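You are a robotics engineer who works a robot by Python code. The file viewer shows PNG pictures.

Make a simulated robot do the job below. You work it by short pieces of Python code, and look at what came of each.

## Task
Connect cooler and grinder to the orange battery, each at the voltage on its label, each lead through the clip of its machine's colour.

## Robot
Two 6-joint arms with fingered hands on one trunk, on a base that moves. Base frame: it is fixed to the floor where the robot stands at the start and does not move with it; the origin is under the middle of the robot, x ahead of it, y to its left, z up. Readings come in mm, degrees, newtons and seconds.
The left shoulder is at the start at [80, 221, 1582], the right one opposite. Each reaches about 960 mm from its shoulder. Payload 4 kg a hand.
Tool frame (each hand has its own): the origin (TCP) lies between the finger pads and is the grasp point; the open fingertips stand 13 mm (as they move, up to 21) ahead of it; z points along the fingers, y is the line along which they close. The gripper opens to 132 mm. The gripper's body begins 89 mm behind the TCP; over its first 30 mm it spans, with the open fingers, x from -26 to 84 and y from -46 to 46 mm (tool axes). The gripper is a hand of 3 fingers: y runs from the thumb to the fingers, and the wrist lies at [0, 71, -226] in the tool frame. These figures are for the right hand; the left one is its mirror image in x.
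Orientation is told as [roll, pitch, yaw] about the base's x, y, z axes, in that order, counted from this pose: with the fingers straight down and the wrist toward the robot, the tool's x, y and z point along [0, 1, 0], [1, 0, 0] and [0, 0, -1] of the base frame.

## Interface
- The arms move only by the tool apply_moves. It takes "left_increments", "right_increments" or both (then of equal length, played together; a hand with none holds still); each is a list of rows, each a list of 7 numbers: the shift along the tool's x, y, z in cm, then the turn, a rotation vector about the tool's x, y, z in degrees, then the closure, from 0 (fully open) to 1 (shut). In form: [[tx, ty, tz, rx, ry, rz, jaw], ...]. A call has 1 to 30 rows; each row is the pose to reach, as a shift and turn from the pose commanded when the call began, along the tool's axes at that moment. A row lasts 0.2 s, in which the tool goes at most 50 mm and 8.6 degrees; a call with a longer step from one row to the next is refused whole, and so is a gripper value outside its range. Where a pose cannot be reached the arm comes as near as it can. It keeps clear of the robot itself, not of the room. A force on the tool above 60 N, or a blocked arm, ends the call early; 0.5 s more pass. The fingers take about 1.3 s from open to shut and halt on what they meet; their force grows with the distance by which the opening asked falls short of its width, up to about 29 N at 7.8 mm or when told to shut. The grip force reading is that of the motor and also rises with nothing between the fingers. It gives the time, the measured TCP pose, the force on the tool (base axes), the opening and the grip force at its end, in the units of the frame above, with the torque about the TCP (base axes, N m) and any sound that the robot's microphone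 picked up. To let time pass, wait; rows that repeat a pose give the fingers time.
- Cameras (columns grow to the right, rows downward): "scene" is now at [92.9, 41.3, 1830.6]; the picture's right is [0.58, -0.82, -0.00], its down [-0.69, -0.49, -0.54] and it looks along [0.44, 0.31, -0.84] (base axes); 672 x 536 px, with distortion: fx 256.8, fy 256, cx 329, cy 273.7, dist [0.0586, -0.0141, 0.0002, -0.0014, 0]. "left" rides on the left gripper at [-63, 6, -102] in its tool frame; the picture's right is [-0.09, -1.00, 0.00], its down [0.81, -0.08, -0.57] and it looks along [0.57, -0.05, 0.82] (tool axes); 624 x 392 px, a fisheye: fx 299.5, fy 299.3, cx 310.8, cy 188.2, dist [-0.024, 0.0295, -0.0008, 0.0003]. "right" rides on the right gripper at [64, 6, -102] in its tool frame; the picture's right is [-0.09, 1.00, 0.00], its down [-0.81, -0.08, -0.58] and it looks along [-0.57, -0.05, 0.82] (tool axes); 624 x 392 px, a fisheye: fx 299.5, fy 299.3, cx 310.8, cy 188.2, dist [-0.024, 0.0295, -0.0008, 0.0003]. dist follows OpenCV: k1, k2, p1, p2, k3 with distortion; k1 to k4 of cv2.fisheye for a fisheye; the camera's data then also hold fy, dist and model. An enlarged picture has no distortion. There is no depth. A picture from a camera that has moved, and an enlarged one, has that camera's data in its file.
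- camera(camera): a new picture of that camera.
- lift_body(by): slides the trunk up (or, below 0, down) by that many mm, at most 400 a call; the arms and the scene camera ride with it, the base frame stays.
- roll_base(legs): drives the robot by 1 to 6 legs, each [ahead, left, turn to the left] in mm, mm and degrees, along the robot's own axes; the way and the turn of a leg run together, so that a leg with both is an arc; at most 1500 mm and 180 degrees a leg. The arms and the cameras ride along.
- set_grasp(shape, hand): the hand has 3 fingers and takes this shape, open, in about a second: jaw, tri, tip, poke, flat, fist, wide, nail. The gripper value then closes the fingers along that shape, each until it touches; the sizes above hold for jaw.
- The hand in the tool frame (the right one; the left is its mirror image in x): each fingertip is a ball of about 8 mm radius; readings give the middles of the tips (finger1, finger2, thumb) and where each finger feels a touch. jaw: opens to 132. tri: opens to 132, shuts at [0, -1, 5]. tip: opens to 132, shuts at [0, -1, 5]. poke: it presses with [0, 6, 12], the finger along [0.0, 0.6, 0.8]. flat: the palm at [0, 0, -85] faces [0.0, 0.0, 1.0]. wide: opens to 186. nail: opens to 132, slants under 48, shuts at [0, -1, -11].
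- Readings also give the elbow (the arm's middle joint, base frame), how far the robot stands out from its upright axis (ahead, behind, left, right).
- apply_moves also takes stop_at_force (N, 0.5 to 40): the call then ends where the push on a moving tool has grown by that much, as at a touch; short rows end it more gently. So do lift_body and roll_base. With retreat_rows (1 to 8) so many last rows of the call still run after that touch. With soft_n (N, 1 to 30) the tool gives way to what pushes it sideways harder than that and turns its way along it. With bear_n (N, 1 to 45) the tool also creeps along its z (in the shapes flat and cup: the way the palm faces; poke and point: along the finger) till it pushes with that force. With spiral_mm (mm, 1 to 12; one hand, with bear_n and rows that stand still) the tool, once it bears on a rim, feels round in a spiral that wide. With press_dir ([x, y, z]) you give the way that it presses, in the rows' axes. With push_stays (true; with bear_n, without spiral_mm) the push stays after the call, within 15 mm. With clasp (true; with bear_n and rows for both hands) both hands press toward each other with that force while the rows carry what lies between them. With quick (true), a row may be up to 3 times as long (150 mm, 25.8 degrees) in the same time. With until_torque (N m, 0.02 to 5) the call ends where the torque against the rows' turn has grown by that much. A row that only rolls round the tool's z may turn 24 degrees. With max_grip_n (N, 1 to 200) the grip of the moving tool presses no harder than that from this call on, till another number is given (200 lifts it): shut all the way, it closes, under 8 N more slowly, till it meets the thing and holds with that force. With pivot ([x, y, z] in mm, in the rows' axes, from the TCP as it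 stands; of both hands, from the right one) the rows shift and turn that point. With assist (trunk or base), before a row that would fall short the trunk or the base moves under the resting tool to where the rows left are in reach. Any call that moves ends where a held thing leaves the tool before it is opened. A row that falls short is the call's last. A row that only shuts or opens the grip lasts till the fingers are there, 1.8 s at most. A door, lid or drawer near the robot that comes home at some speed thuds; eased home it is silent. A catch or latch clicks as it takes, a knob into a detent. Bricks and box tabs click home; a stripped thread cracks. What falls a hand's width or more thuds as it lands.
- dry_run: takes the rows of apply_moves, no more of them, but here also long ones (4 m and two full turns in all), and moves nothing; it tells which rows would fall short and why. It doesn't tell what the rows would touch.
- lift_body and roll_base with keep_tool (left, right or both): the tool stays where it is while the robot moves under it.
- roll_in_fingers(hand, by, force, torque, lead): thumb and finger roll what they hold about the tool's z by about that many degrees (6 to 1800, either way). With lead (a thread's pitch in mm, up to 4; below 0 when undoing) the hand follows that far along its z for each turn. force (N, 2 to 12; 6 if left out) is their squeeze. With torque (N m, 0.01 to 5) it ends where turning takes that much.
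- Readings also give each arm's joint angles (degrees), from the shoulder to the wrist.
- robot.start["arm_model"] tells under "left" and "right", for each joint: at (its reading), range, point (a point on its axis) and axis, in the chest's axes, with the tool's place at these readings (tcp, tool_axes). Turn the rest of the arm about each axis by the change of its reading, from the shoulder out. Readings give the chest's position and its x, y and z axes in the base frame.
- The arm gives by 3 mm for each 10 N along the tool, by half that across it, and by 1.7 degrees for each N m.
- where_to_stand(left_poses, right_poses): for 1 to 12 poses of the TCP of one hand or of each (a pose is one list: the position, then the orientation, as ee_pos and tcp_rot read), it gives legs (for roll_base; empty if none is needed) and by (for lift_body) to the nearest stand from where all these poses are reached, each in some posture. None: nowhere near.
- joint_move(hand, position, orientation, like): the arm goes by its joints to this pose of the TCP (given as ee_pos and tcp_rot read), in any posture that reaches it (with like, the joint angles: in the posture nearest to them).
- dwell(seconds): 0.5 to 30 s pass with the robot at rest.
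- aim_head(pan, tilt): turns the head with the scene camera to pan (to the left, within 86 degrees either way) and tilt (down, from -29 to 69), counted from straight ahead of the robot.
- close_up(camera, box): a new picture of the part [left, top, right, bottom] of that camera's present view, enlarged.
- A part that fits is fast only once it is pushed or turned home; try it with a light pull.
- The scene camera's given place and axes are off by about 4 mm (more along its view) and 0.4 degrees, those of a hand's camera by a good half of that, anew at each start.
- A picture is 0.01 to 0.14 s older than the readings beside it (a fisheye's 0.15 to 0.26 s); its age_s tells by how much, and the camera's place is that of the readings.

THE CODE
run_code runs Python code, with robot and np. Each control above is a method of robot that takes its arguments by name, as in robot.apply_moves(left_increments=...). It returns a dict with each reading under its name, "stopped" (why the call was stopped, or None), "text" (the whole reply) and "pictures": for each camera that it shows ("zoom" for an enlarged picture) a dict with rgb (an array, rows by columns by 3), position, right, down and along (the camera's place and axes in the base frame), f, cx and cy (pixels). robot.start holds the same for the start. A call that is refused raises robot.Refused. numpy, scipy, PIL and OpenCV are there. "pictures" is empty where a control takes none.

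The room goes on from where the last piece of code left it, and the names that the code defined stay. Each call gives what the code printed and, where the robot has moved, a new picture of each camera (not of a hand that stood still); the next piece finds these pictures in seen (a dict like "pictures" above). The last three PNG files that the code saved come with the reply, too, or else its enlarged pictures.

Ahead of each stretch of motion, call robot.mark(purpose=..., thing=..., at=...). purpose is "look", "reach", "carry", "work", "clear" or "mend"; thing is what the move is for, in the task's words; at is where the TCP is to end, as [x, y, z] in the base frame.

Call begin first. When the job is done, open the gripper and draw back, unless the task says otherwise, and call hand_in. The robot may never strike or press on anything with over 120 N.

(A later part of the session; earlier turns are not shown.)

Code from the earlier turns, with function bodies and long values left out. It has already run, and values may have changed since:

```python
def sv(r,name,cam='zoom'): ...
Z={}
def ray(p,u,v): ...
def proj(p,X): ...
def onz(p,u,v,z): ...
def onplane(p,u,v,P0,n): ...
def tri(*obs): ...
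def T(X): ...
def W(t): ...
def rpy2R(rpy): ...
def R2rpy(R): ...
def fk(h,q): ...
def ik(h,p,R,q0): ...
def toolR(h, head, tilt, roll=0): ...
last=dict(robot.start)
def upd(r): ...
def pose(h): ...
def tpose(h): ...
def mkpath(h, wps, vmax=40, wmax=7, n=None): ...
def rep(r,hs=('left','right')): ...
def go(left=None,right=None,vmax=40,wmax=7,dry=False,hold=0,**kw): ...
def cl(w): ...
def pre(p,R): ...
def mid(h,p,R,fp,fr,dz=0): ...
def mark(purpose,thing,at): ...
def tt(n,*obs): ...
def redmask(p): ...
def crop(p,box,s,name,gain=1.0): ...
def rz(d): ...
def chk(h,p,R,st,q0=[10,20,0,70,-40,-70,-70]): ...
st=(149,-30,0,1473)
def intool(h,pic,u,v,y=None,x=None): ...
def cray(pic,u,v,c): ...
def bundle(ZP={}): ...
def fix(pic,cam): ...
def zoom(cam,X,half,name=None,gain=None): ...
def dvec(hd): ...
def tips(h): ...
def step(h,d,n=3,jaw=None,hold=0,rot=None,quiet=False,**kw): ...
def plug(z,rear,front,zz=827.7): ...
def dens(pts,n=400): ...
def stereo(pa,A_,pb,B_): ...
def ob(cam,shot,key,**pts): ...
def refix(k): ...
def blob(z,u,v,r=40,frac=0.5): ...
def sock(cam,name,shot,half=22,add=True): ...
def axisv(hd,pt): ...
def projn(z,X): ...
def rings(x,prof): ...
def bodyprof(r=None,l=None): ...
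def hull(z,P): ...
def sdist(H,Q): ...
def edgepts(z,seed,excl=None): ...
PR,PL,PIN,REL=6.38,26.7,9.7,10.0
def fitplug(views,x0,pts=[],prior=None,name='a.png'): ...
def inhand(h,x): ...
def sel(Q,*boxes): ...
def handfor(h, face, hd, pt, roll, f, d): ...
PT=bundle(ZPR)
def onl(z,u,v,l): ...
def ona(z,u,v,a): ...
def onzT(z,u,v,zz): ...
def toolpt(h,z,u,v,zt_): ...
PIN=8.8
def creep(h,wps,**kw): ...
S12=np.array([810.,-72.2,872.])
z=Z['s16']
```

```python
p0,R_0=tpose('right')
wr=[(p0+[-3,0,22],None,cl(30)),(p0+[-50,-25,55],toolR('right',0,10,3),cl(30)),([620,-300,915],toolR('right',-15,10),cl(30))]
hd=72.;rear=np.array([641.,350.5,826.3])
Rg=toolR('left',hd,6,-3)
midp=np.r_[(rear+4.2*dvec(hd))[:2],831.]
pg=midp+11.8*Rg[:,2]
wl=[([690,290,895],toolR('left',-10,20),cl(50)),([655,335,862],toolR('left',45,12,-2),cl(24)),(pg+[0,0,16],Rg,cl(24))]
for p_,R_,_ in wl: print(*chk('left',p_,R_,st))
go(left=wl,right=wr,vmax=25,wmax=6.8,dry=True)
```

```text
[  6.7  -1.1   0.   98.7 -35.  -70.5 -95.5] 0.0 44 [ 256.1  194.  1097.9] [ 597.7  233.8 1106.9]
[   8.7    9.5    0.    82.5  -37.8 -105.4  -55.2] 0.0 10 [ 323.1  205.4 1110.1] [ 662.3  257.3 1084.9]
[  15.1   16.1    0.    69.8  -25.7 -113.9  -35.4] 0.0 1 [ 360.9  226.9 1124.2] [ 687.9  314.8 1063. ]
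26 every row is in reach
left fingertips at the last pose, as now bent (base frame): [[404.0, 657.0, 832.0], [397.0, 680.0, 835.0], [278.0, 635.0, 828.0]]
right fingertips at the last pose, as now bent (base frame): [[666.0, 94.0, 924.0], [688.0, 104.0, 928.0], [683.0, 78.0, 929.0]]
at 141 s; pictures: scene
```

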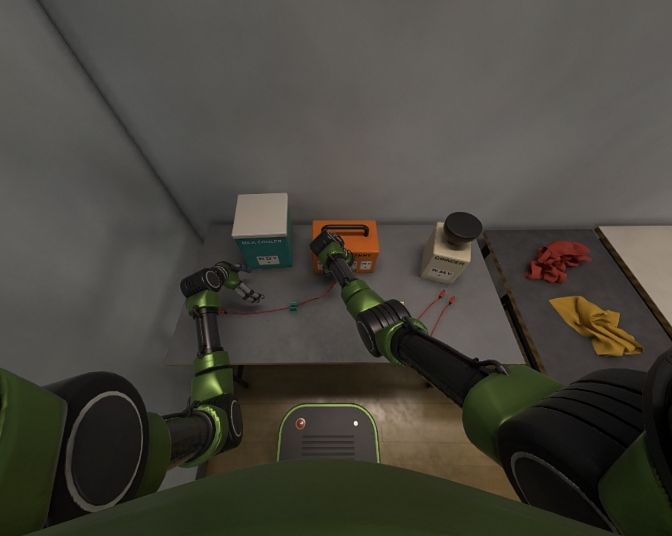

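```python
mark('clear',"cooler's lead, battery plug",[620,-300,915])
r=step('right',[1.3,0.5,0],n=1,jaw=cl(28),hold=1,quiet=True)
print(r['right_fingertips'])
mark('reach',"cooler's lead, cooler plug",pg)
r=go(left=wl,right=wr,vmax=25,wmax=6.8)
print(r['left_fingertips'],tips('left'))
z=Z['l38']=zoom('left',np.mean(tips('left'),0)+[0,0,-8],80,'a.png')
Z['s17']=zoom('scene',[730,20,850],50,'b.png')
```

```text
[[11.9, 22.2, -10.0], [-11.7, 22.1, -10.9], [0.4, -24.4, -11.7]]
t 147.5 stopped None {}
left T [643.  357.2 834.3] F [ 0.4 -0.4  0. ] M [0.01, -0.02, -0.01] w 24.7 gf 0.1 q [15.8, 15.5, 0.0, 70.9, -25.9, -113.8, -36.1]
right T [ 619.6 -300.7  914.7] F [0.5 0.3 0.2] M [-0.0, -0.02, -0.01] w 28.7 gf 0.0 q [-4.8, -1.5, 0.0, 104.5, -41.9, -104.7, -77.4]
   left joints allow a turn about the tool's z of [130.0, 0.0]
   right joints allow a turn about the tool's z of [10.0, -90.0]
[[-12.5, 19.9, -11.5], [11.9, 19.4, -11.5], [-0.1, -22.1, -12.1]] [array([657.2, 338.3, 845.5]), array([664.1, 361.6, 848. ]), array([621. , 362.9, 845.1])]
at 147 s; pictures: scene, right, left, a.png, b.png
```

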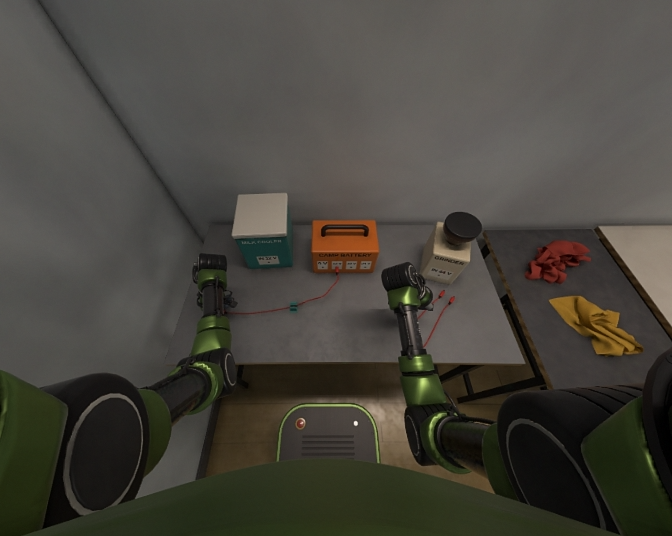

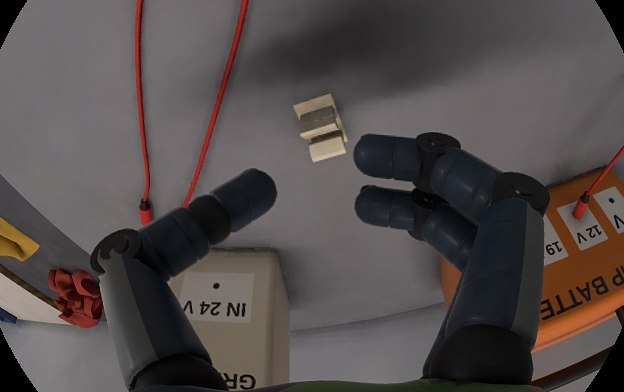

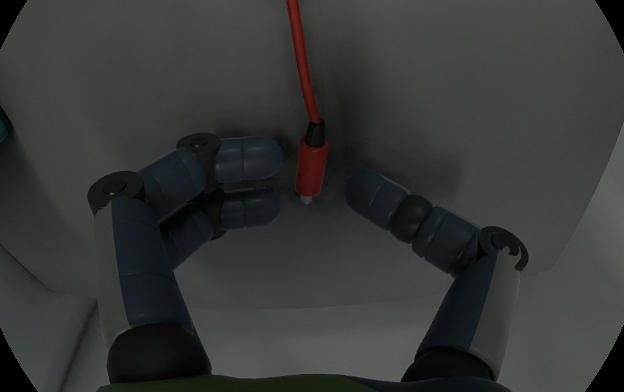

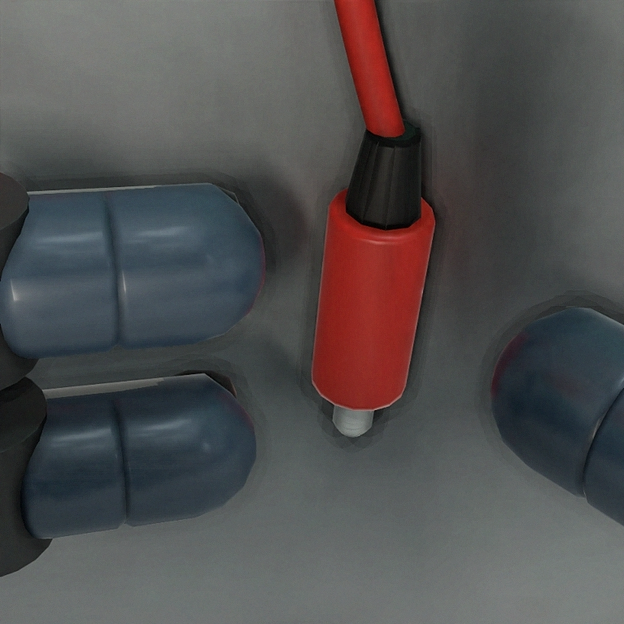

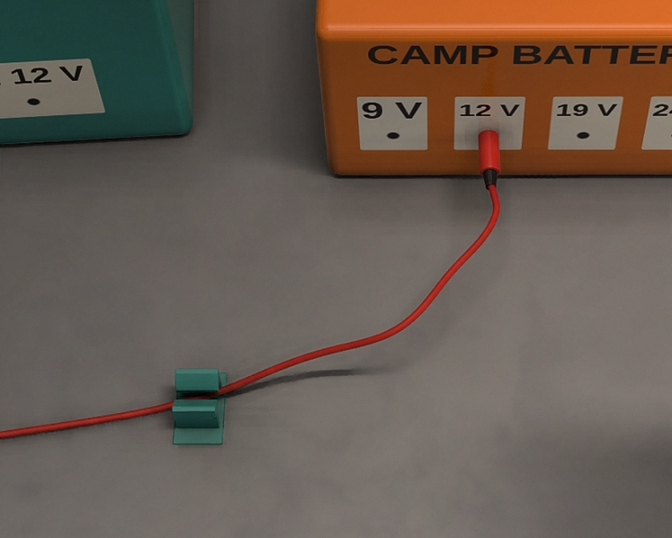

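```python
z=Z['l38'];Q=edgepts(z,(368,320));Q=Q[~((Q[:,1]<232)&(Q[:,0]>340)&(Q[:,0]<428))]
x=fitplug([(z,Q)],[649,376,826,70,0],pts=[(z,394,135,-PL-REL)],name='b.png')
re=onzT(z,383,214,826.3);fa=onzT(z,357,385,826.3);d=fa-re;hd=np.degrees(np.arctan2(d[1],d[0]));print(re,fa,hd,np.linalg.norm(d))
p,R=pose('left');print([proj(z,p+R@np.array(t)) for t in last['left_fingertips']])
```

```text
face [648.5 374.7 825.2] head 70.7 pitch 0.8 rear [639.6 349.5 824.8] cost 2.3
[639.5 349.4 826.3] [648.5 374.5 826.3] 70.40924463450285 26.638534027929996
[array([175.4, 252.7]), array([182. , 445.1]), array([570. , 387.9])]
at 147 s; pictures: b.png
```

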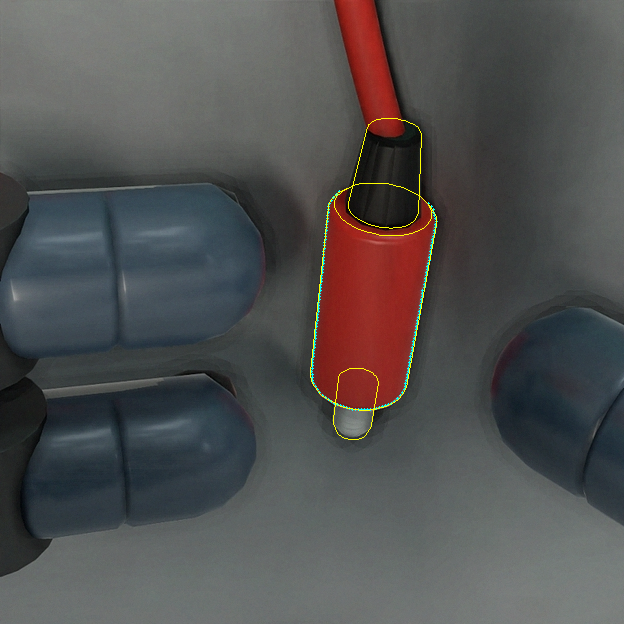

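```python
Rg=toolR('left',hd-2.5,6,-3)
midp=np.r_[(re+4.3*dvec(hd))[:2],831.]
pg=midp+11.8*Rg[:,2]+0.8*dvec(hd-90)
r=go(left=[(pg+[0,0,3],Rg,None)],vmax=5,wmax=2)
r=step('left',[0,0,0],n=1,hold=4,bear_n=4)
print(tips('left'),[round((t-re)@dvec(hd),1) for t in tips('left')])
r=step('left',[0,0,0],n=1,jaw=1.0,hold=6,max_grip_n=5,bear_n=6)
print(r['left_fingertips'],tips('left'))
z=Z['l39']=zoom('left',np.mean(tips('left'),0),65,'a.png')
```

```text
t 149.1 stopped None {}
left T [643.  354.  821.8] F [ 0.4  0.6 -0.3] M [0.01, 0.01, 0.01] w 24.7 gf 0.0 q [15.0, 15.2, 0.0, 69.3, -27.5, -110.7, -38.2]
   left joints allow a turn about the tool's z of [130.0, -10.0]
t 150.4 stopped None {}
left T [642.2 354.7 819.7] F [-1.3  0.8  3.3] M [0.02, 0.08, -0.03] w 25.0 gf 0.1 q [15.0, 15.5, 0.0, 68.3, -27.4, -110.2, -37.9]
   left_mean force [-0.38, 0.03, 1.65]
   left_touch [None, None, [-5.5, -20.1, -2.0]]
   right_mean force [0.24, -0.14, -0.15]
   left joints allow a turn about the tool's z of [130.0, -20.0]
[array([655. , 334.6, 830.6]), array([663.6, 357.3, 833.3]), array([621.8, 361.9, 830.7])] [np.float64(-8.7), np.float64(15.5), np.float64(5.8)]
t 153.4 stopped None {}
left T [642.1 353.2 818.5] F [-0.6 -0.2  6.4] M [0.0, 0.02, 0.05] w 5.8 gf 5.0 q [15.0, 15.5, 0.0, 68.1, -27.3, -110.0, -37.8]
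   left_mean force [-0.28, -0.56, 6.02]
   left_touch [[-10.2, 4.2, -8.4], [11.2, 4.8, -8.4], [-1.5, -7.7, -6.8]]
   right_mean force [-0.11, -0.1, -0.05]
   left joints allow a turn about the tool's z of [130.0, -20.0]
[[-12.3, 10.5, -10.3], [11.8, 10.6, -10.4], [-0.9, -12.0, -12.5]] [array([646.3, 337. , 827.8]), array([655.4, 359.2, 830.6]), array([629.6, 355.8, 830.3])]
at 153 s; pictures: scene, left, a.png
```

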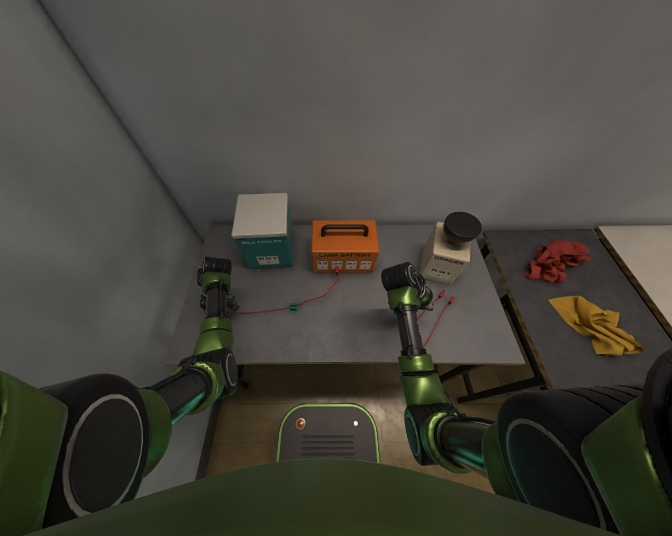

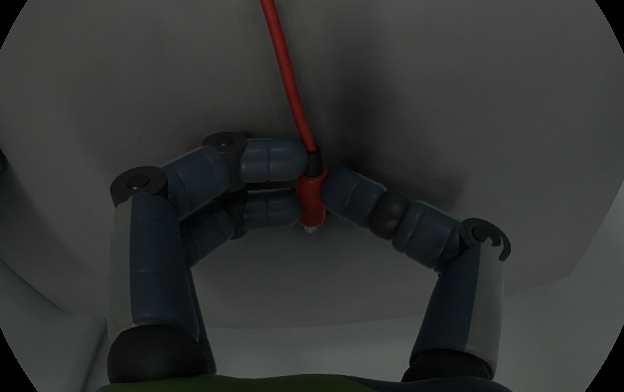

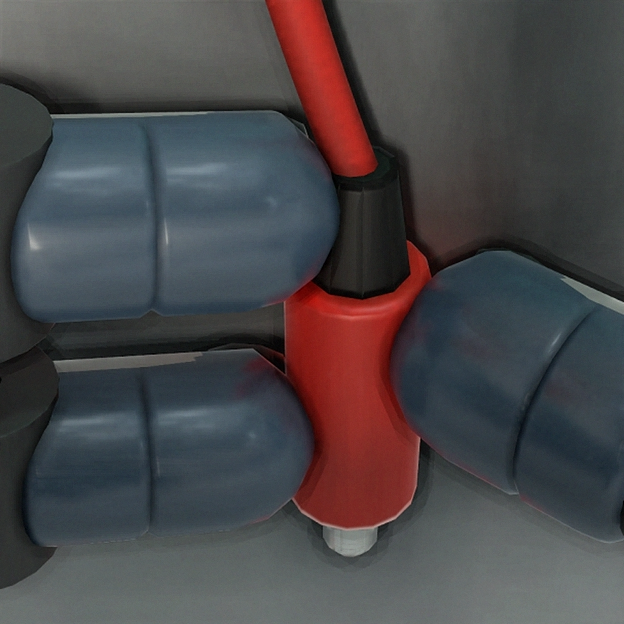

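```python
mark('work',"cooler's lead, seat the cooler plug in the fingers",[647,100,839])
p0,R_0=tpose('left')
wl=[(p0+[1,-2,10],None,None),([685,305,845],toolR('left',28,7,-1),None),([712,222,853],toolR('left',-15,8,0),None),([688,140,856],toolR('left',-55,9,2),None),([647,101,855],toolR('left',-88,10,3),None)]
go(left=wl,vmax=20,wmax=7,dry=True)
r=go(left=wl,vmax=20,wmax=7)
print(r['left_fingertips'])
z=Z['l40']=zoom('left',[647,98,848],70,'a.png',gain=1.9)
```

```text
29 every row is in reach
left fingertips at the last pose, as now bent (base frame): [[468.0, 447.0, 862.0], [481.0, 427.0, 867.0], [492.0, 451.0, 867.0]]
t 160.5 stopped None {}
left T [648.1 102.2 854.5] F [0.2 0.5 0. ] M [0.04, -0.01, -0.01] w 4.7 gf 4.8 q [-8.0, -6.9, 0.0, 99.2, 1.0, -48.2, -166.4]
   left_touch [[-10.4, 3.5, -9.6], [10.1, 5.4, -6.1], [0.3, -5.5, -9.0]]
   left joints allow a turn about the tool's z of [0.0, -120.0]
[[-12.3, 10.5, -10.3], [11.8, 9.8, -9.9], [-0.9, -12.0, -12.5]]
at 161 s; pictures: scene, left, a.png
```

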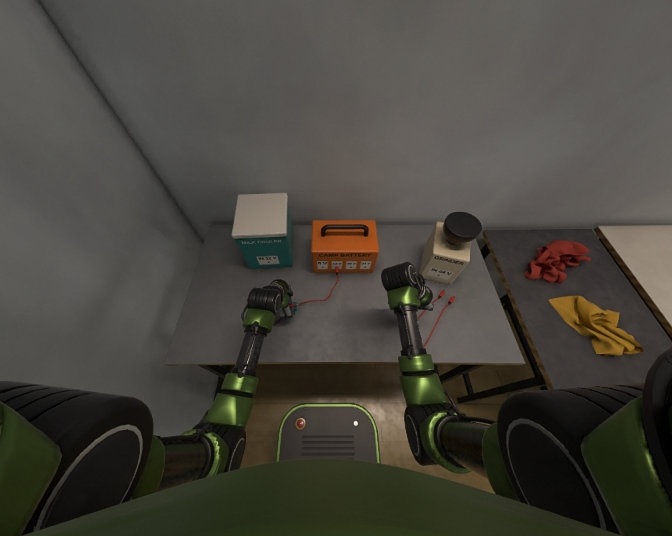

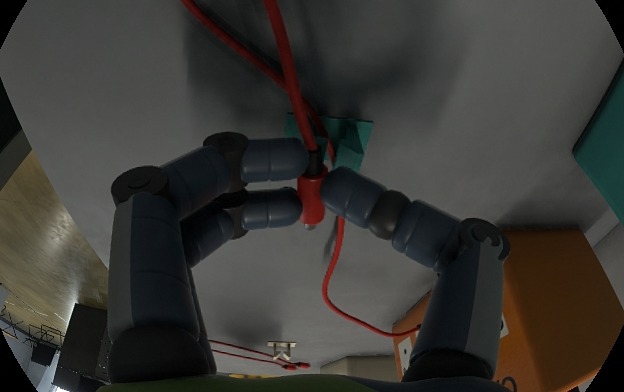

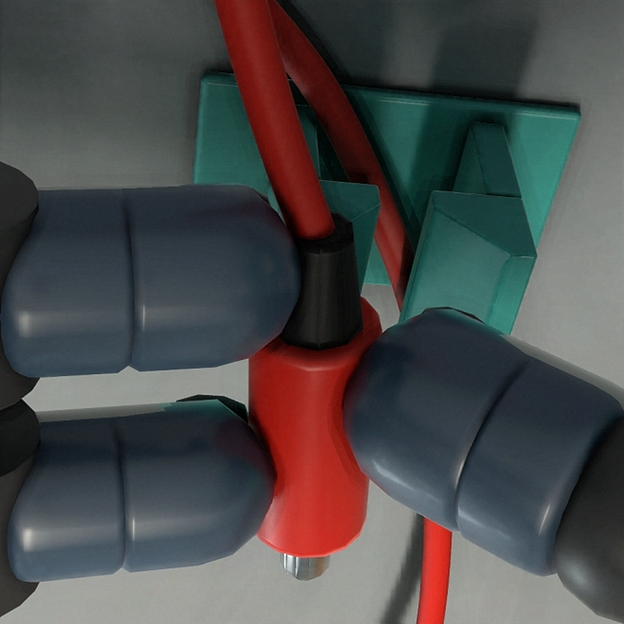

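```python
for n,uv,zz in [('plateN',(202,73),820.8),('plateF',(580,105),820.8),('lipF',(431,191),835.7),('lipN',(378,185),835.7),('topFout',(537,256),845.5),('topFin',(514,253),845.5)]: print(n,onzT(z,*uv,zz),onl(z,*uv,107.5))
p,R=tpose('left')
for n,uv,zz in [('rel',(325,229),-8.5),('rear',(321,330),-7),('face',(309,520),-4)]: q=toolpt('left',z,*uv,zz);print(n,q,p+R@q)
print(tips('left'))
```

```text
plateN [634.5 109.1 820.8] [634.6 107.5 818.2]
plateF [678.1 109.6 820.8] [679.4 107.5 817.3]
lipF [659.5 106.5 835.7] [659.1 107.5 837.1]
lipN [653.7 106.7 835.7] [653.5 107.5 836.8]
topFout [669.5 106.6 845.5] [669.1 107.5 846.7]
topFin [667.1 106.7 845.5] [666.7 107.5 846.5]
rel [-15.6   2.2  -8.5] [645.  118.9 859.9]
rear [-4.5  1.4 -7. ] [646.2 107.8 860.5]
face [20.9  0.  -4. ] [648.5  82.4 862.2]
[array([636.7, 115.7, 861.9]), array([638.1,  92. , 865.9]), array([659.3, 105.8, 867.2])]
at 161 s; pictures: none, as the robot has not moved
```

```python
Rf=toolR('left',-90,14,-2);pf=np.array([644.9,101.6,853.2])-Rf@np.array([0,-0.5,-11.4])
print(pf,*chk('left',pf,Rf,st,q0=last['left_joint angles']))
r=go(left=[(pf+[0,0,8],Rf,None)],vmax=4,wmax=2)
e=pf-tpose('left')[0];print(e)
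r=creep('left',[[e[0]*.5,e[1]*.5,e[2]*.2],[e[0],e[1],e[2]*.4],[e[0],e[1],e[2]*.6]])
r=step('left',[0,0,e[2]*.4],n=4,jaw=cl(10),hold=2)
print(r['left_fingertips'],tips('left'))
z=Z['l41']=zoom('left',[647,98,848],70,'a.png',gain=1.9)
```

```text
[644.   98.8 842.2] [  -6.    -4.1    0.    94.7    8.8  -51.5 -171.7] 0.0 0 [ 236.4  189.2 1096.8] [ 577.   153.4 1063.3]
t 161.9 stopped None {}
left T [642.8  99.1 849.8] F [-0.3  0.4 -0.7] M [-0.03, 0.01, -0.02] w 4.7 gf 5.5 q [-5.2, -4.8, 0.0, 96.9, 9.1, -52.8, -172.3]
   left_touch [[-11.7, 3.8, -9.6], [9.7, 5.0, -5.8], [-0.3, -6.3, -8.6]]
   left joints allow a turn about the tool's z of [0.0, -120.0]
[ 1.2 -0.3 -7.6]
t 162.6 stopped None {}
left T [644.1 100.4 846.1] F [-0.4  0.1  1.1] M [0.03, -0.01, 0.0] w 4.7 gf 5.1 q [-5.3, -4.5, 0.0, 96.1, 9.2, -52.3, -172.4]
   left_touch [[-10.4, 3.9, -9.4], [9.8, 4.7, -5.7], [0.1, -4.8, -9.1]]
   left joints allow a turn about the tool's z of [0.0, -120.0]
t 164.4 stopped None {}
left T [645.1  99.4 842.8] F [-0.2 -0.6 -0.1] M [-0.0, 0.04, -0.02] w 10.9 gf 0.0 q [-5.3, -4.4, 0.0, 95.3, 9.3, -51.6, -172.5]
   left_mean force [0.15, 0.51, -0.06]
   right_mean force [0.18, -0.35, -0.08]
   left joints allow a turn about the tool's z of [0.0, -120.0]
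[[-11.8, 12.7, -10.5], [11.4, 13.4, -11.3], [0.2, -14.2, -12.0]] [array([632.7, 113.4, 850.6]), array([632.1,  91.1, 857. ]), array([659.7, 102.1, 854. ])]
at 165 s; pictures: scene, left, a.png
```

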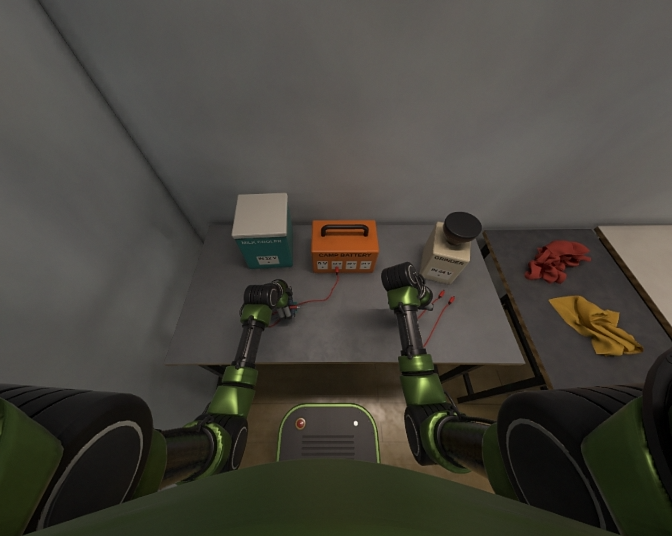

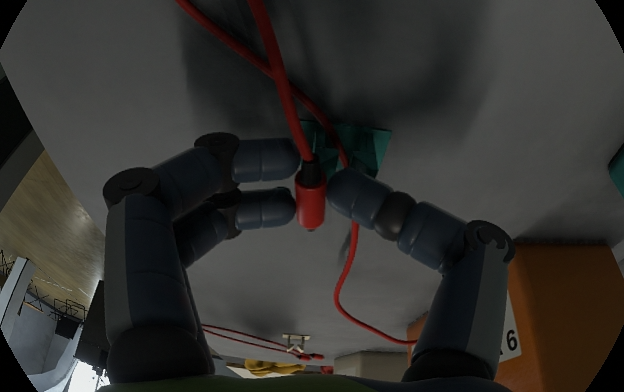

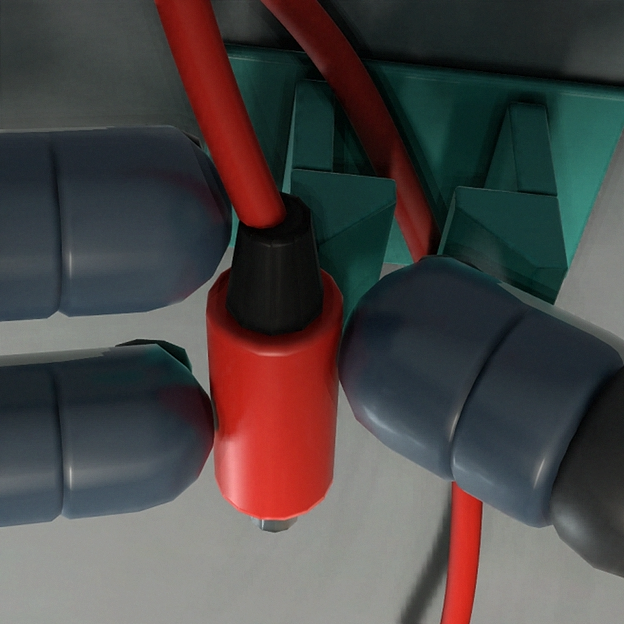

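```python
for n,uv,zz in [('lipF',(456,186),835.7),('lipN',(395,179),835.7),('wallNout',(292,169),835.2),('topFout',(567,271),845.5)]: print(n,onzT(z,*uv,zz),onl(z,*uv,107.))
re=onzT(z,274,309,852.6);fa=onzT(z,271,477,852.6);rl=onzT(z,275,219,852.6);print(rl,re,fa,np.linalg.norm(fa-re))
Q=sel(edgepts(z,(275,420)),(200,445,250,525),(295,400,345,525),(250,508,295,519),(200,268,232,300),(200,300,214,375),(322,268,348,330))
x=fitplug([(z,Q)],np.r_[fa,-87,0],name='b.png',prior=lambda x:[(x[2]-PL/2*np.sin(np.radians(x[4]))-852.6)/.1]);f,d=inhand('left',x)
```

```text
lipF [660.1 105.4 835.7] [659.7 107.  837.6]
lipN [654.1 105.5 835.7] [653.8 107.  837.5]
wallNout [644.1 104.9 835.2] [644.  107.  837.6]
topFout [670.1 105.1 845.5] [669.4 107.  847.5]
[642.5 114.5 852.6] [643.4 103.6 852.6] [645.4  78.  852.6] 25.71247128835919
face [645.9  73.9 849.5] head -84.9 pitch 2.4 rear [643.5 100.5 848.4] cost 16.6
in tool: face [26.3 -0.7 -0.4] rel tilt 11.3 yaw -5.3
   tip behind face 40.4 offset [ 1.3  9.7 -2.2]
   tip behind face 18.0 offset [ 2.6 12.4 -7.4]
   tip behind face 26.6 offset [ -0.2 -16.   -6.4]
at 165 s; pictures: b.png
```

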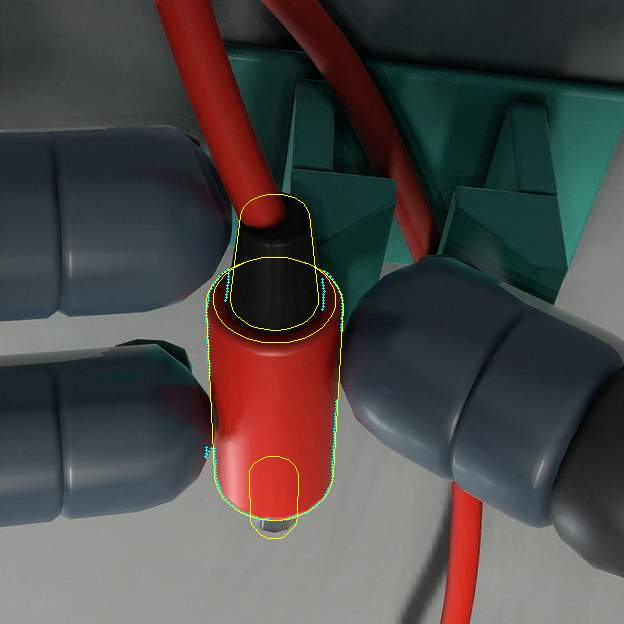

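```python
r=step('left',[-0.7,-1.3,-0.7],n=2,quiet=True)
r=step('left',[0,0,0],n=1,jaw=1.0,hold=6,max_grip_n=18)
print(r['left_fingertips'],tips('left'))
z=Z['l42']=zoom('left',[647,98,848],70,'a.png',gain=1.9)
```

```text
t 169.2 stopped None {}
left T [643.9  97.5 841.5] F [-0.2 -0.7  0.2] M [-0.02, 0.0, 0.01] w 5.6 gf 17.8 q [-5.5, -4.5, 0.0, 95.3, 9.1, -51.4, -172.3]
   left_mean force [0.26, 0.28, 0.37]
   left_touch [[-10.7, 4.8, -12.8], [11.2, 5.5, -10.1], [0.8, -5.9, -11.2]]
   right_mean force [0.0, -0.13, 0.16]
   left joints allow a turn about the tool's z of [0.0, -120.0]
[[-12.4, 9.4, -10.8], [12.0, 11.7, -9.5], [-0.7, -11.1, -13.2]] [array([634.9, 112.2, 849.3]), array([632.6,  88.2, 854. ]), array([655.5, 101.3, 853.8])]
at 169 s; pictures: scene, left, a.png
```

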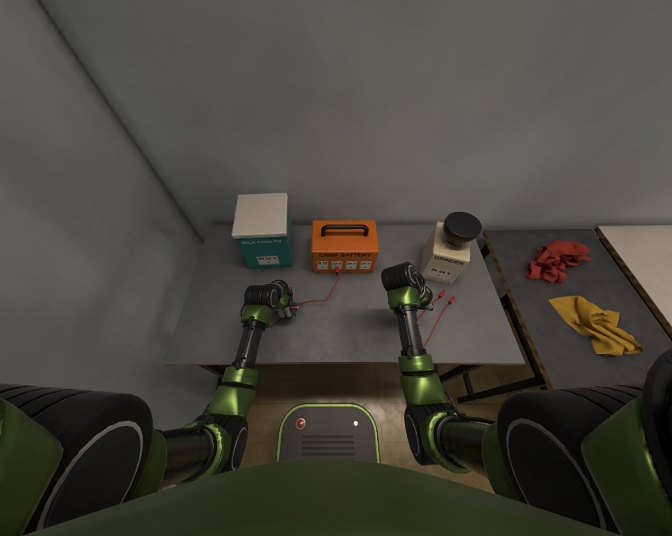

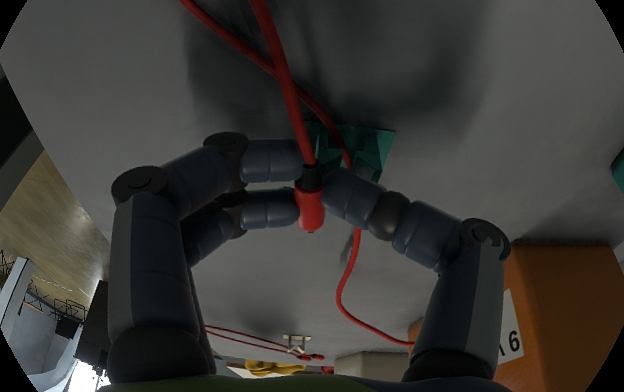

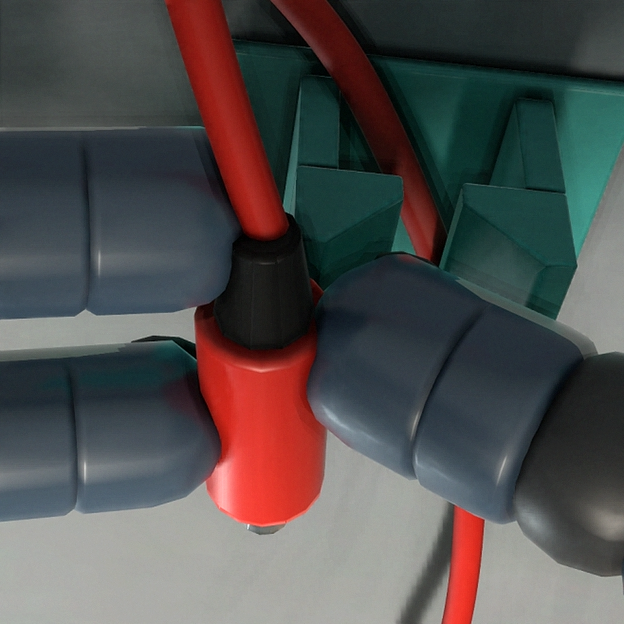

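```python
p,R=tpose('left')
P={n:onzT(z,*uv,852.6) for n,uv in dict(rel=(268,236),rear=(262,325),face=(266,483)).items()}
for n,v in P.items(): print(n,v,R.T@(v-p))
GF=R.T@(P['face']-p);GD=R.T@(P['face']-P['rear']);print(np.linalg.norm(GD));GD/=np.linalg.norm(GD);print(GD,np.degrees(np.arcsin(GD[2])),np.degrees(np.arctan2(GD[1],GD[0])))
for t in last['left_fingertips']:
    w=np.array(t)-GF;a=w@GD;print('behind face %.1f'%-a,w-a*GD)
for n in ('cS','cBL','cBR','cTL','cTR'): print(n,PT[n])
```

```text
rel [642.1 112.3 852.6] [-11.7   2.3 -14.3]
rear [642.6 101.  852.6] [ -0.8   1.7 -11.6]
face [645.2  76.1 852.6] [23.5 -1.  -5.7]
25.059916046446855
[ 1.  -0.1  0.2] 13.599122562957438 -6.412151530992936
behind face 37.0 [-0.2  6.4  3.6]
behind face 13.3 [ 1.4 11.2 -0.7]
behind face 24.0 [ -1.  -12.7  -1.9]
cS [834.  200.1 871.3]
cBL [832.  239.9 855.2]
cBR [837.7 160.  854.7]
cTL [833.6 239.8 909.9]
cTR [838.1 159.6 910. ]
at 169 s; pictures: none, as the robot has not moved
```

```python
mark('carry',"cooler's lead, plug to the cooler's socket",[795,198,860])
r=step('left',[0,2,7],n=3,hold=1)
print(r['left_fingertips'])
z=Z['l43']=zoom('left',[644,98,855],70,'a.png',gain=1.9)
Z['s18']=zoom('scene',[644,90,858],14,'b.png')
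```

```text
t 170.4 stopped None {}
left T [644.4 100.4 849.3] F [-0.3  0.6 -1. ] M [-0.01, -0.01, -0.01] w 5.6 gf 17.8 q [-5.1, -4.6, 0.0, 96.5, 9.3, -52.6, -172.5]
   left_touch [[-10.6, 5.6, -12.8], [11.1, 5.3, -10.1], [0.0, -6.0, -11.8]]
   left joints allow a turn about the tool's z of [0.0, -120.0]
[[-12.4, 9.4, -10.8], [12.0, 11.7, -9.5], [-0.7, -11.1, -13.2]]
at 171 s; pictures: scene, left, a.png, b.png
```

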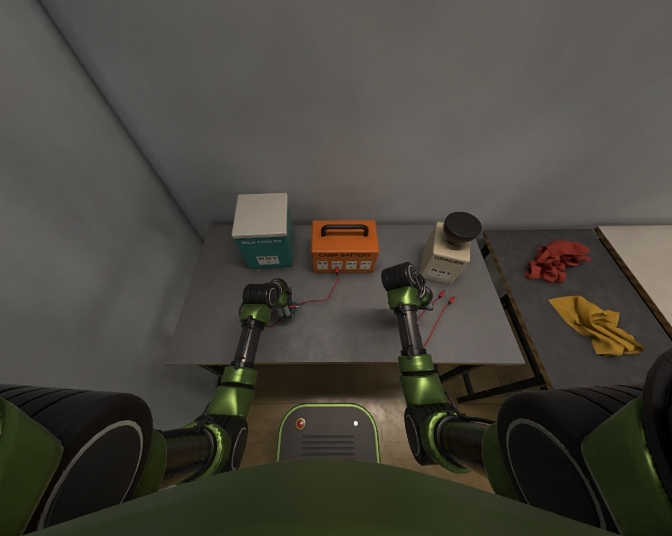

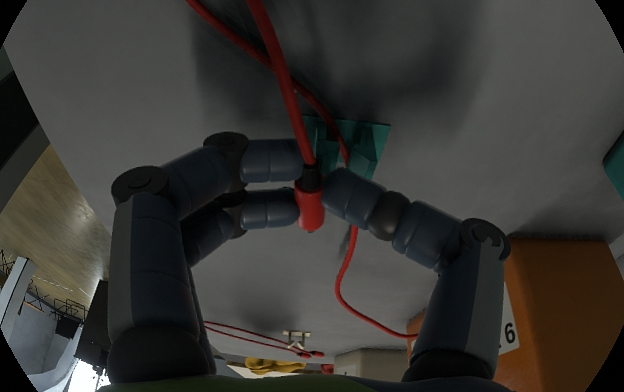

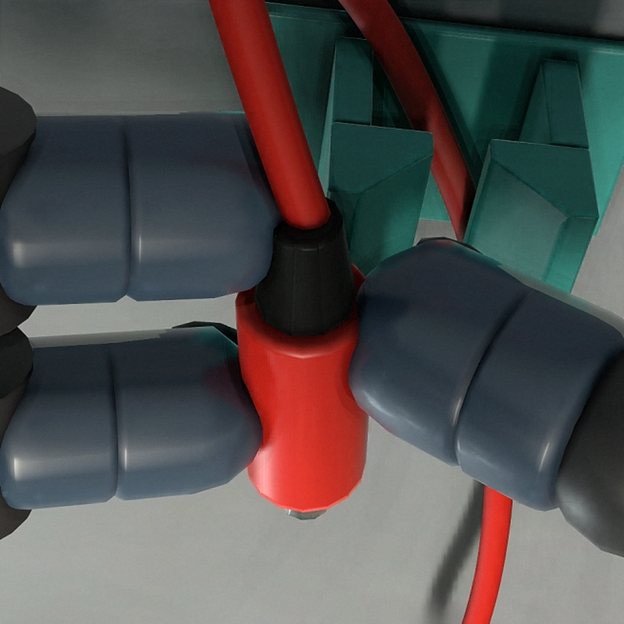

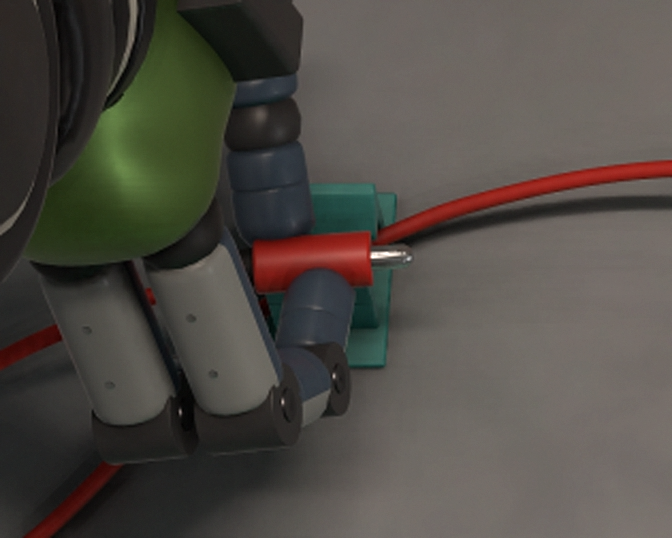

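```python
GF=np.array([23.2,-1.,-5.9]);GD=axisv(-5.5,0)*np.cos(np.radians(17))+np.array([0,0,np.sin(np.radians(17))])
SC=np.array([834.5,200.,871.2]);hc=3.7
pp,Rp=handfor('left',SC-(PIN+9)*axisv(hc,0),hc,0,-4,GF,GD)
print(pp,*chk('left',pp,Rp,st));print(*chk('left',pp+[18,0,0],Rp,st))
wl=[([662,118,860],toolR('left',-75,15,-2),None),([715,170,864],toolR('left',-35,16,-3),None),([770,195,864],toolR('left',-7,17,-4),None),(pp,Rp,None)]
r=go(left=wl,vmax=18,wmax=6.5)
z=Z['l44']=zoom('left',SC-[18,0,0],60,'a.png',gain=2.5)
Z['l45']=zoom('left',SC+[0,0,10],110,'b.png',gain=2.5)
```

```text
[796.3 197.7 858.7] [ -5.7  19.5   0.   67.3 -39.2 -77.  -73.4] 0.0 38 [ 385.5  174.5 1133.2] [ 723.4  141.  1077.6]
[ -5.5  22.9   0.   62.3 -39.4 -75.6 -72.5] 0.0 39 [ 405.2  173.2 1143.3] [ 741.4  141.  1077.6]
t 177.4 stopped None {}
left T [795.  196.3 857.6] F [-0.9  0.1  0. ] M [0.02, 0.03, -0.02] w 5.6 gf 17.9 q [-5.5, 18.6, 0.0, 68.9, -39.5, -77.3, -73.4]
   left_touch [[-12.1, 4.5, -12.1], [11.3, 6.1, -10.4], [0.2, -4.7, -12.2]]
   left joints allow a turn about the tool's z of [80.0, -270.0]
at 178 s; pictures: scene, left, a.png, b.png
```

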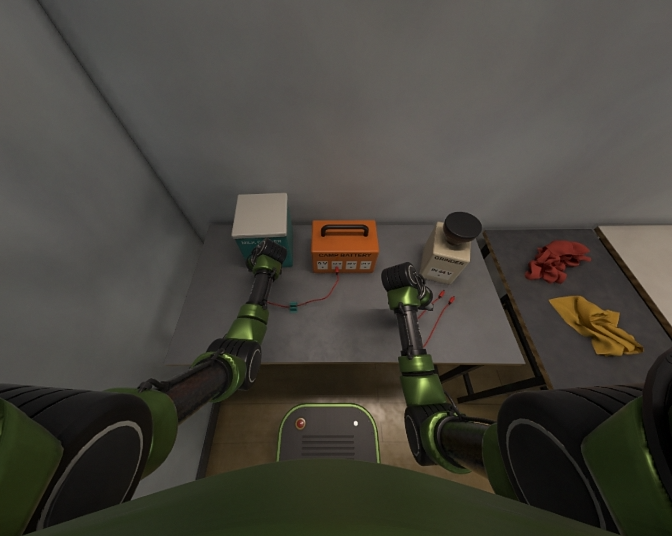

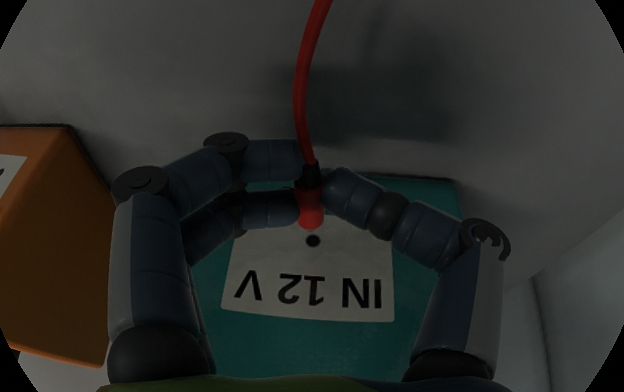

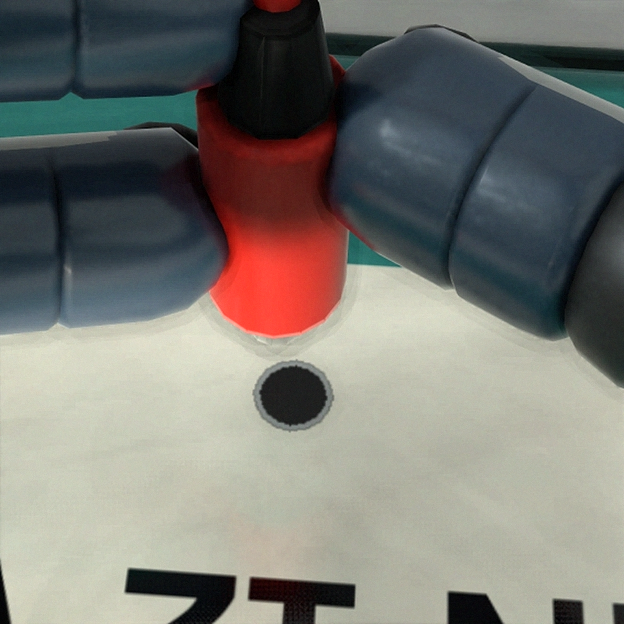

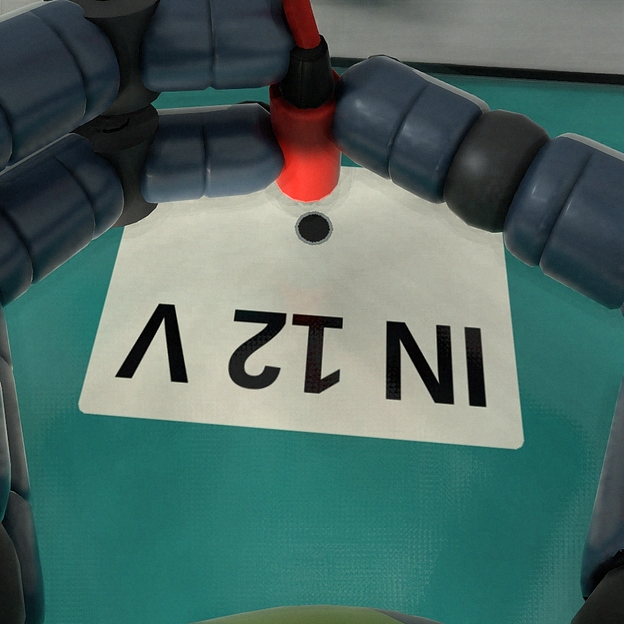

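```python
zb=Z['l45'];n=axisv(hc,0)
def lab(dd):
    P0=W(SC+dd*n);return [T(onplane(zb,*uv,P0,W(n))) for uv in [(77.5,413),(524.5,449.5),(314,229)]]
for dd in (-2,0,2):
    a,b,s=lab(dd);print(dd,np.linalg.norm(a-b).round(2),a,b,s)
cr,_=blob(z,293,396,60,0.3)
p,R=tpose('left');F=p+R@GF;Dd=R@GD;print('face by hand',F,'tip',F+PIN*Dd, Dd*57.3)
for zz in (F[2]-2,F[2],F[2]+2): print(zz,onzT(z,279,292,zz),onzT(z,272,109,zz))
crop({'rgb':z['show']},(190,220,370,440),4,'a.png',1.0)
```

```text
-2 78.25 [835.  160.7 912. ] [830.  238.8 911.8] [832.5 199.7 872.7]
0 79.44 [837.1 160.2 911.6] [831.9 239.5 911.3] [834.5 199.8 871.7]
2 80.63 [839.1 159.7 911.1] [833.9 240.2 910.9] [836.5 199.9 870.7]
face by hand [815.3 197.5 870.2] tip [824.1 198.1 870.2] [57.2  3.9  0.2]
868.1691494042235 [820.8 197.4 868.2] [793.1 194.9 868.2]
870.1691494042235 [817.5 197.3 870.2] [790.6 194.9 870.2]
872.1691494042235 [814.2 197.2 872.2] [788.  194.9 872.2]
at 178 s; pictures: a.png
```

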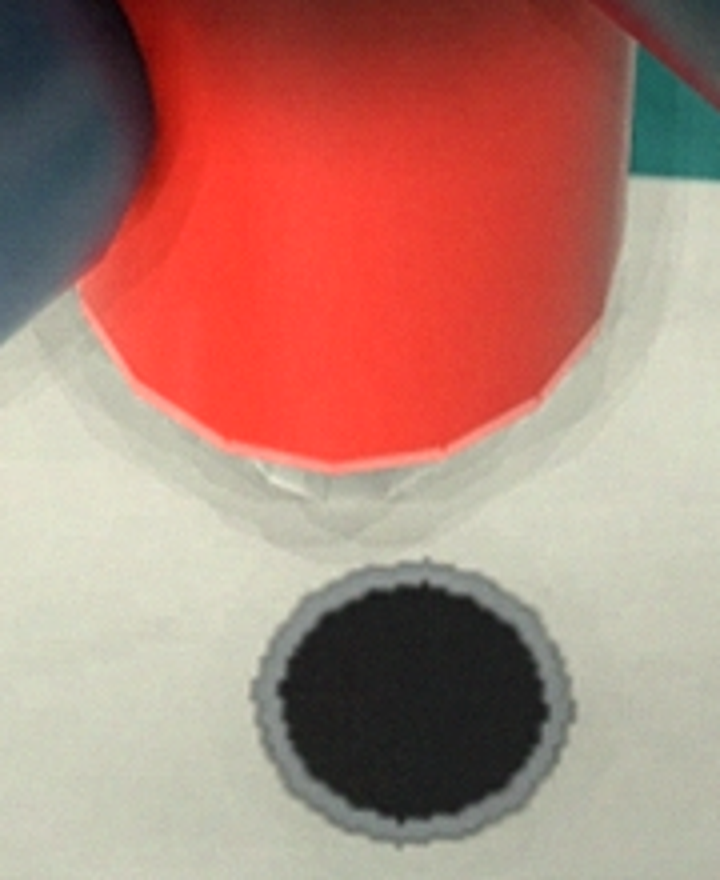

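```python
mark('work',"cooler's lead, plug into the cooler",[815,199,858])
lv=dvec(hc+90);TIP=list(GF+PIN*GD)
r=step('left',8.5*n+1.2*lv,n=5,rot=[0,0,-1],pivot=TIP)
z=Z['l46']=zoom('left',SC-[10,0,0],36,'a.png',gain=2.5)
```

```text
t 179.5 stopped None {}
left T [804.7 199.5 858.1] F [-0.4 -0.7 -0.7] M [0.01, 0.01, 0.0] w 5.6 gf 17.6 q [-4.8, 19.9, 0.0, 67.1, -39.2, -75.8, -74.4]
   left_touch [[-10.5, 4.8, -13.2], [10.4, 6.5, -10.3], [-0.1, -5.0, -12.3]]
   left joints allow a turn about the tool's z of [80.0, -270.0]
at 180 s; pictures: scene, left, a.png
```

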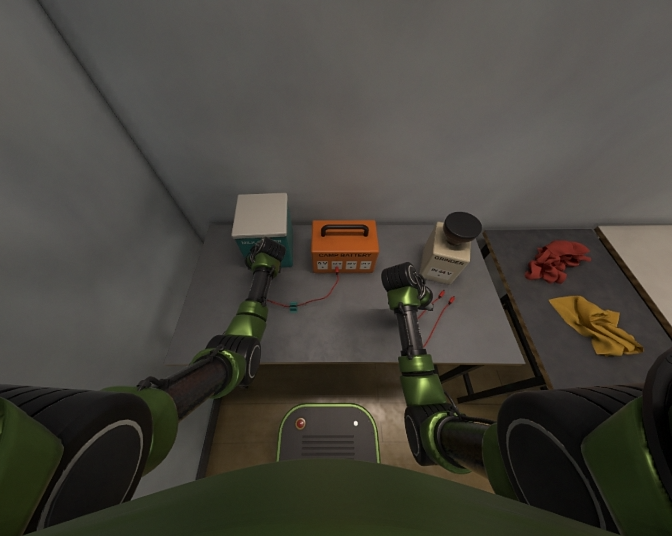

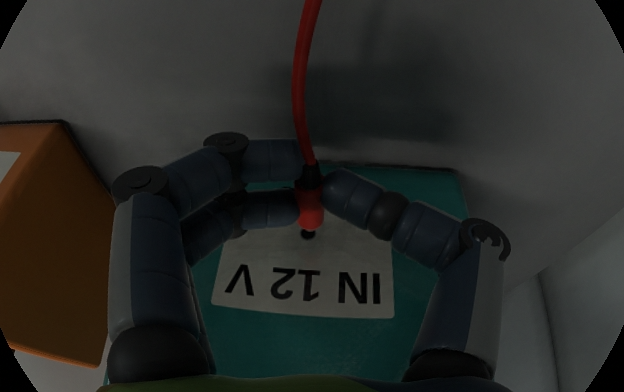

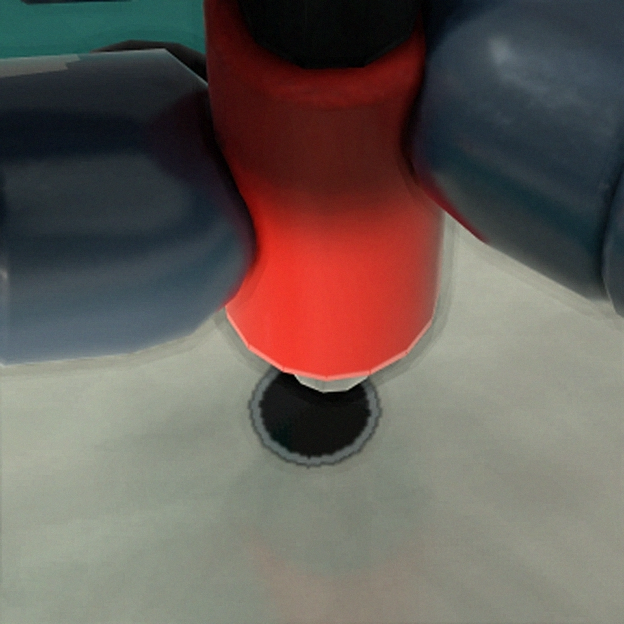

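```python
r=creep('left',[0.5*n-0.55*lv+[0,0,0.6],1*n-1.1*lv+[0,0,1.2]]+[(1+0.6*i)*n-1.1*lv+[0,0,1.2] for i in range(1,16)],stop_at_force=5)
z=Z['l47']=zoom('left',SC-[10,0,0],36,'a.png',gain=2.5)
```

```text
t 185.9 stopped stopped in row 17 (left hand): the force on the tool changed by as much as was asked; the commanded pose now lies on the row's line, as far along as the tool got {}
left T [811.7 199.8 859.8] F [-0.   0.1 -0.3] M [0.03, -0.03, 0.01] w 5.6 gf 18.1 q [-4.8, 21.1, 0.0, 65.5, -39.3, -75.5, -74.1]
   left_touch [[-10.2, 4.3, -13.6], [10.7, 5.7, -9.8], [0.0, -5.8, -11.8]]
   left joints allow a turn about the tool's z of [80.0, -270.0]
   stopped in row 17 (left hand) the force on the tool changed by as much as was asked; the commanded pose now lies on the row's line, as far along as the tool got
at 186 s; pictures: scene, left, a.png
```

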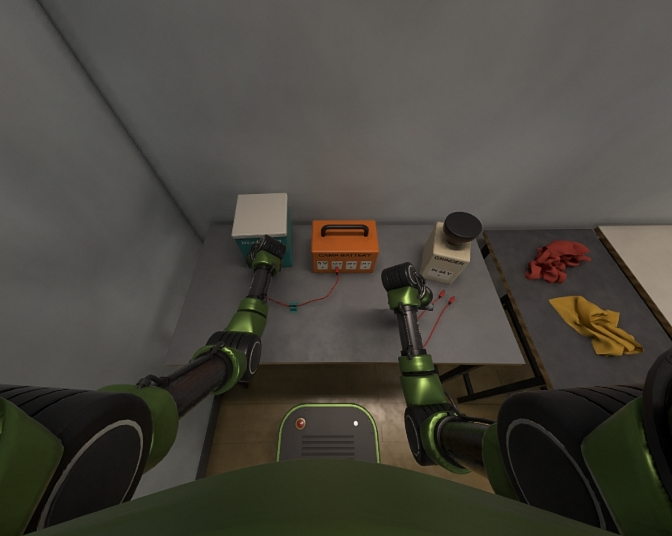

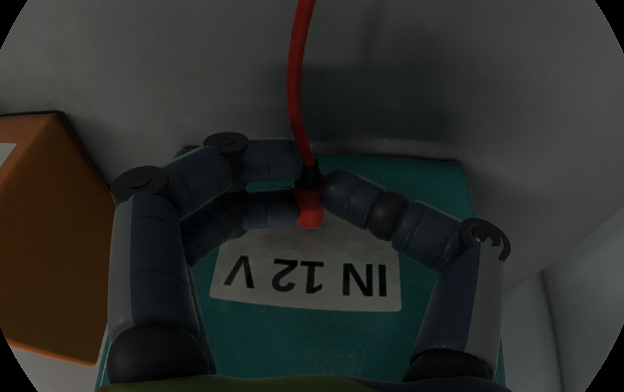

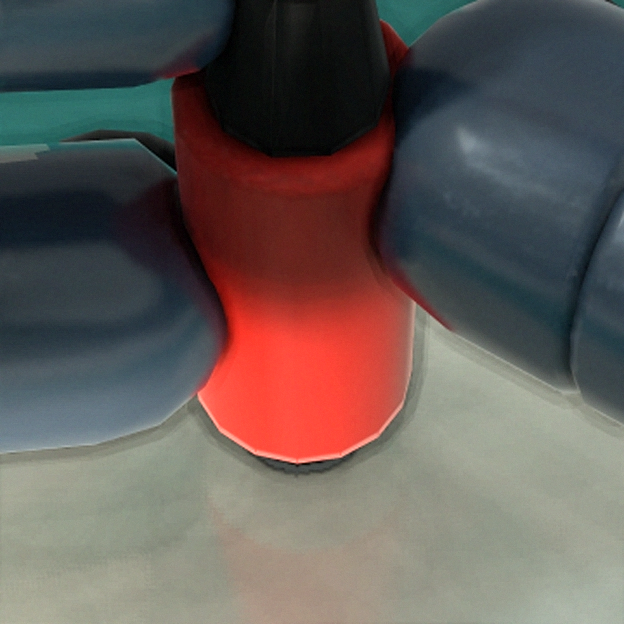

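```python
r=step('left',8.5*n,n=12,stop_at_force=13)
z=Z['l48']=zoom('left',SC-[10,0,0],45,'a.png',gain=2.5)
```

```text
t 191.1 stopped None {'heard': 'snap'}
left T [817.9 199.1 858.7] F [-8.3 -0.2  1.4] M [-0.02, -0.13, 0.03] w 6.1 gf 17.8 q [-4.7, 22.4, 0.0, 63.1, -39.5, -74.8, -73.5]
   left_touch [[-11.0, 5.2, -13.0], [11.1, 6.0, -10.3], [-0.1, -4.8, -11.6]]
   left joints allow a turn about the tool's z of [80.0, -270.0]
   heard snap
at 191 s; pictures: scene, left, a.png
```

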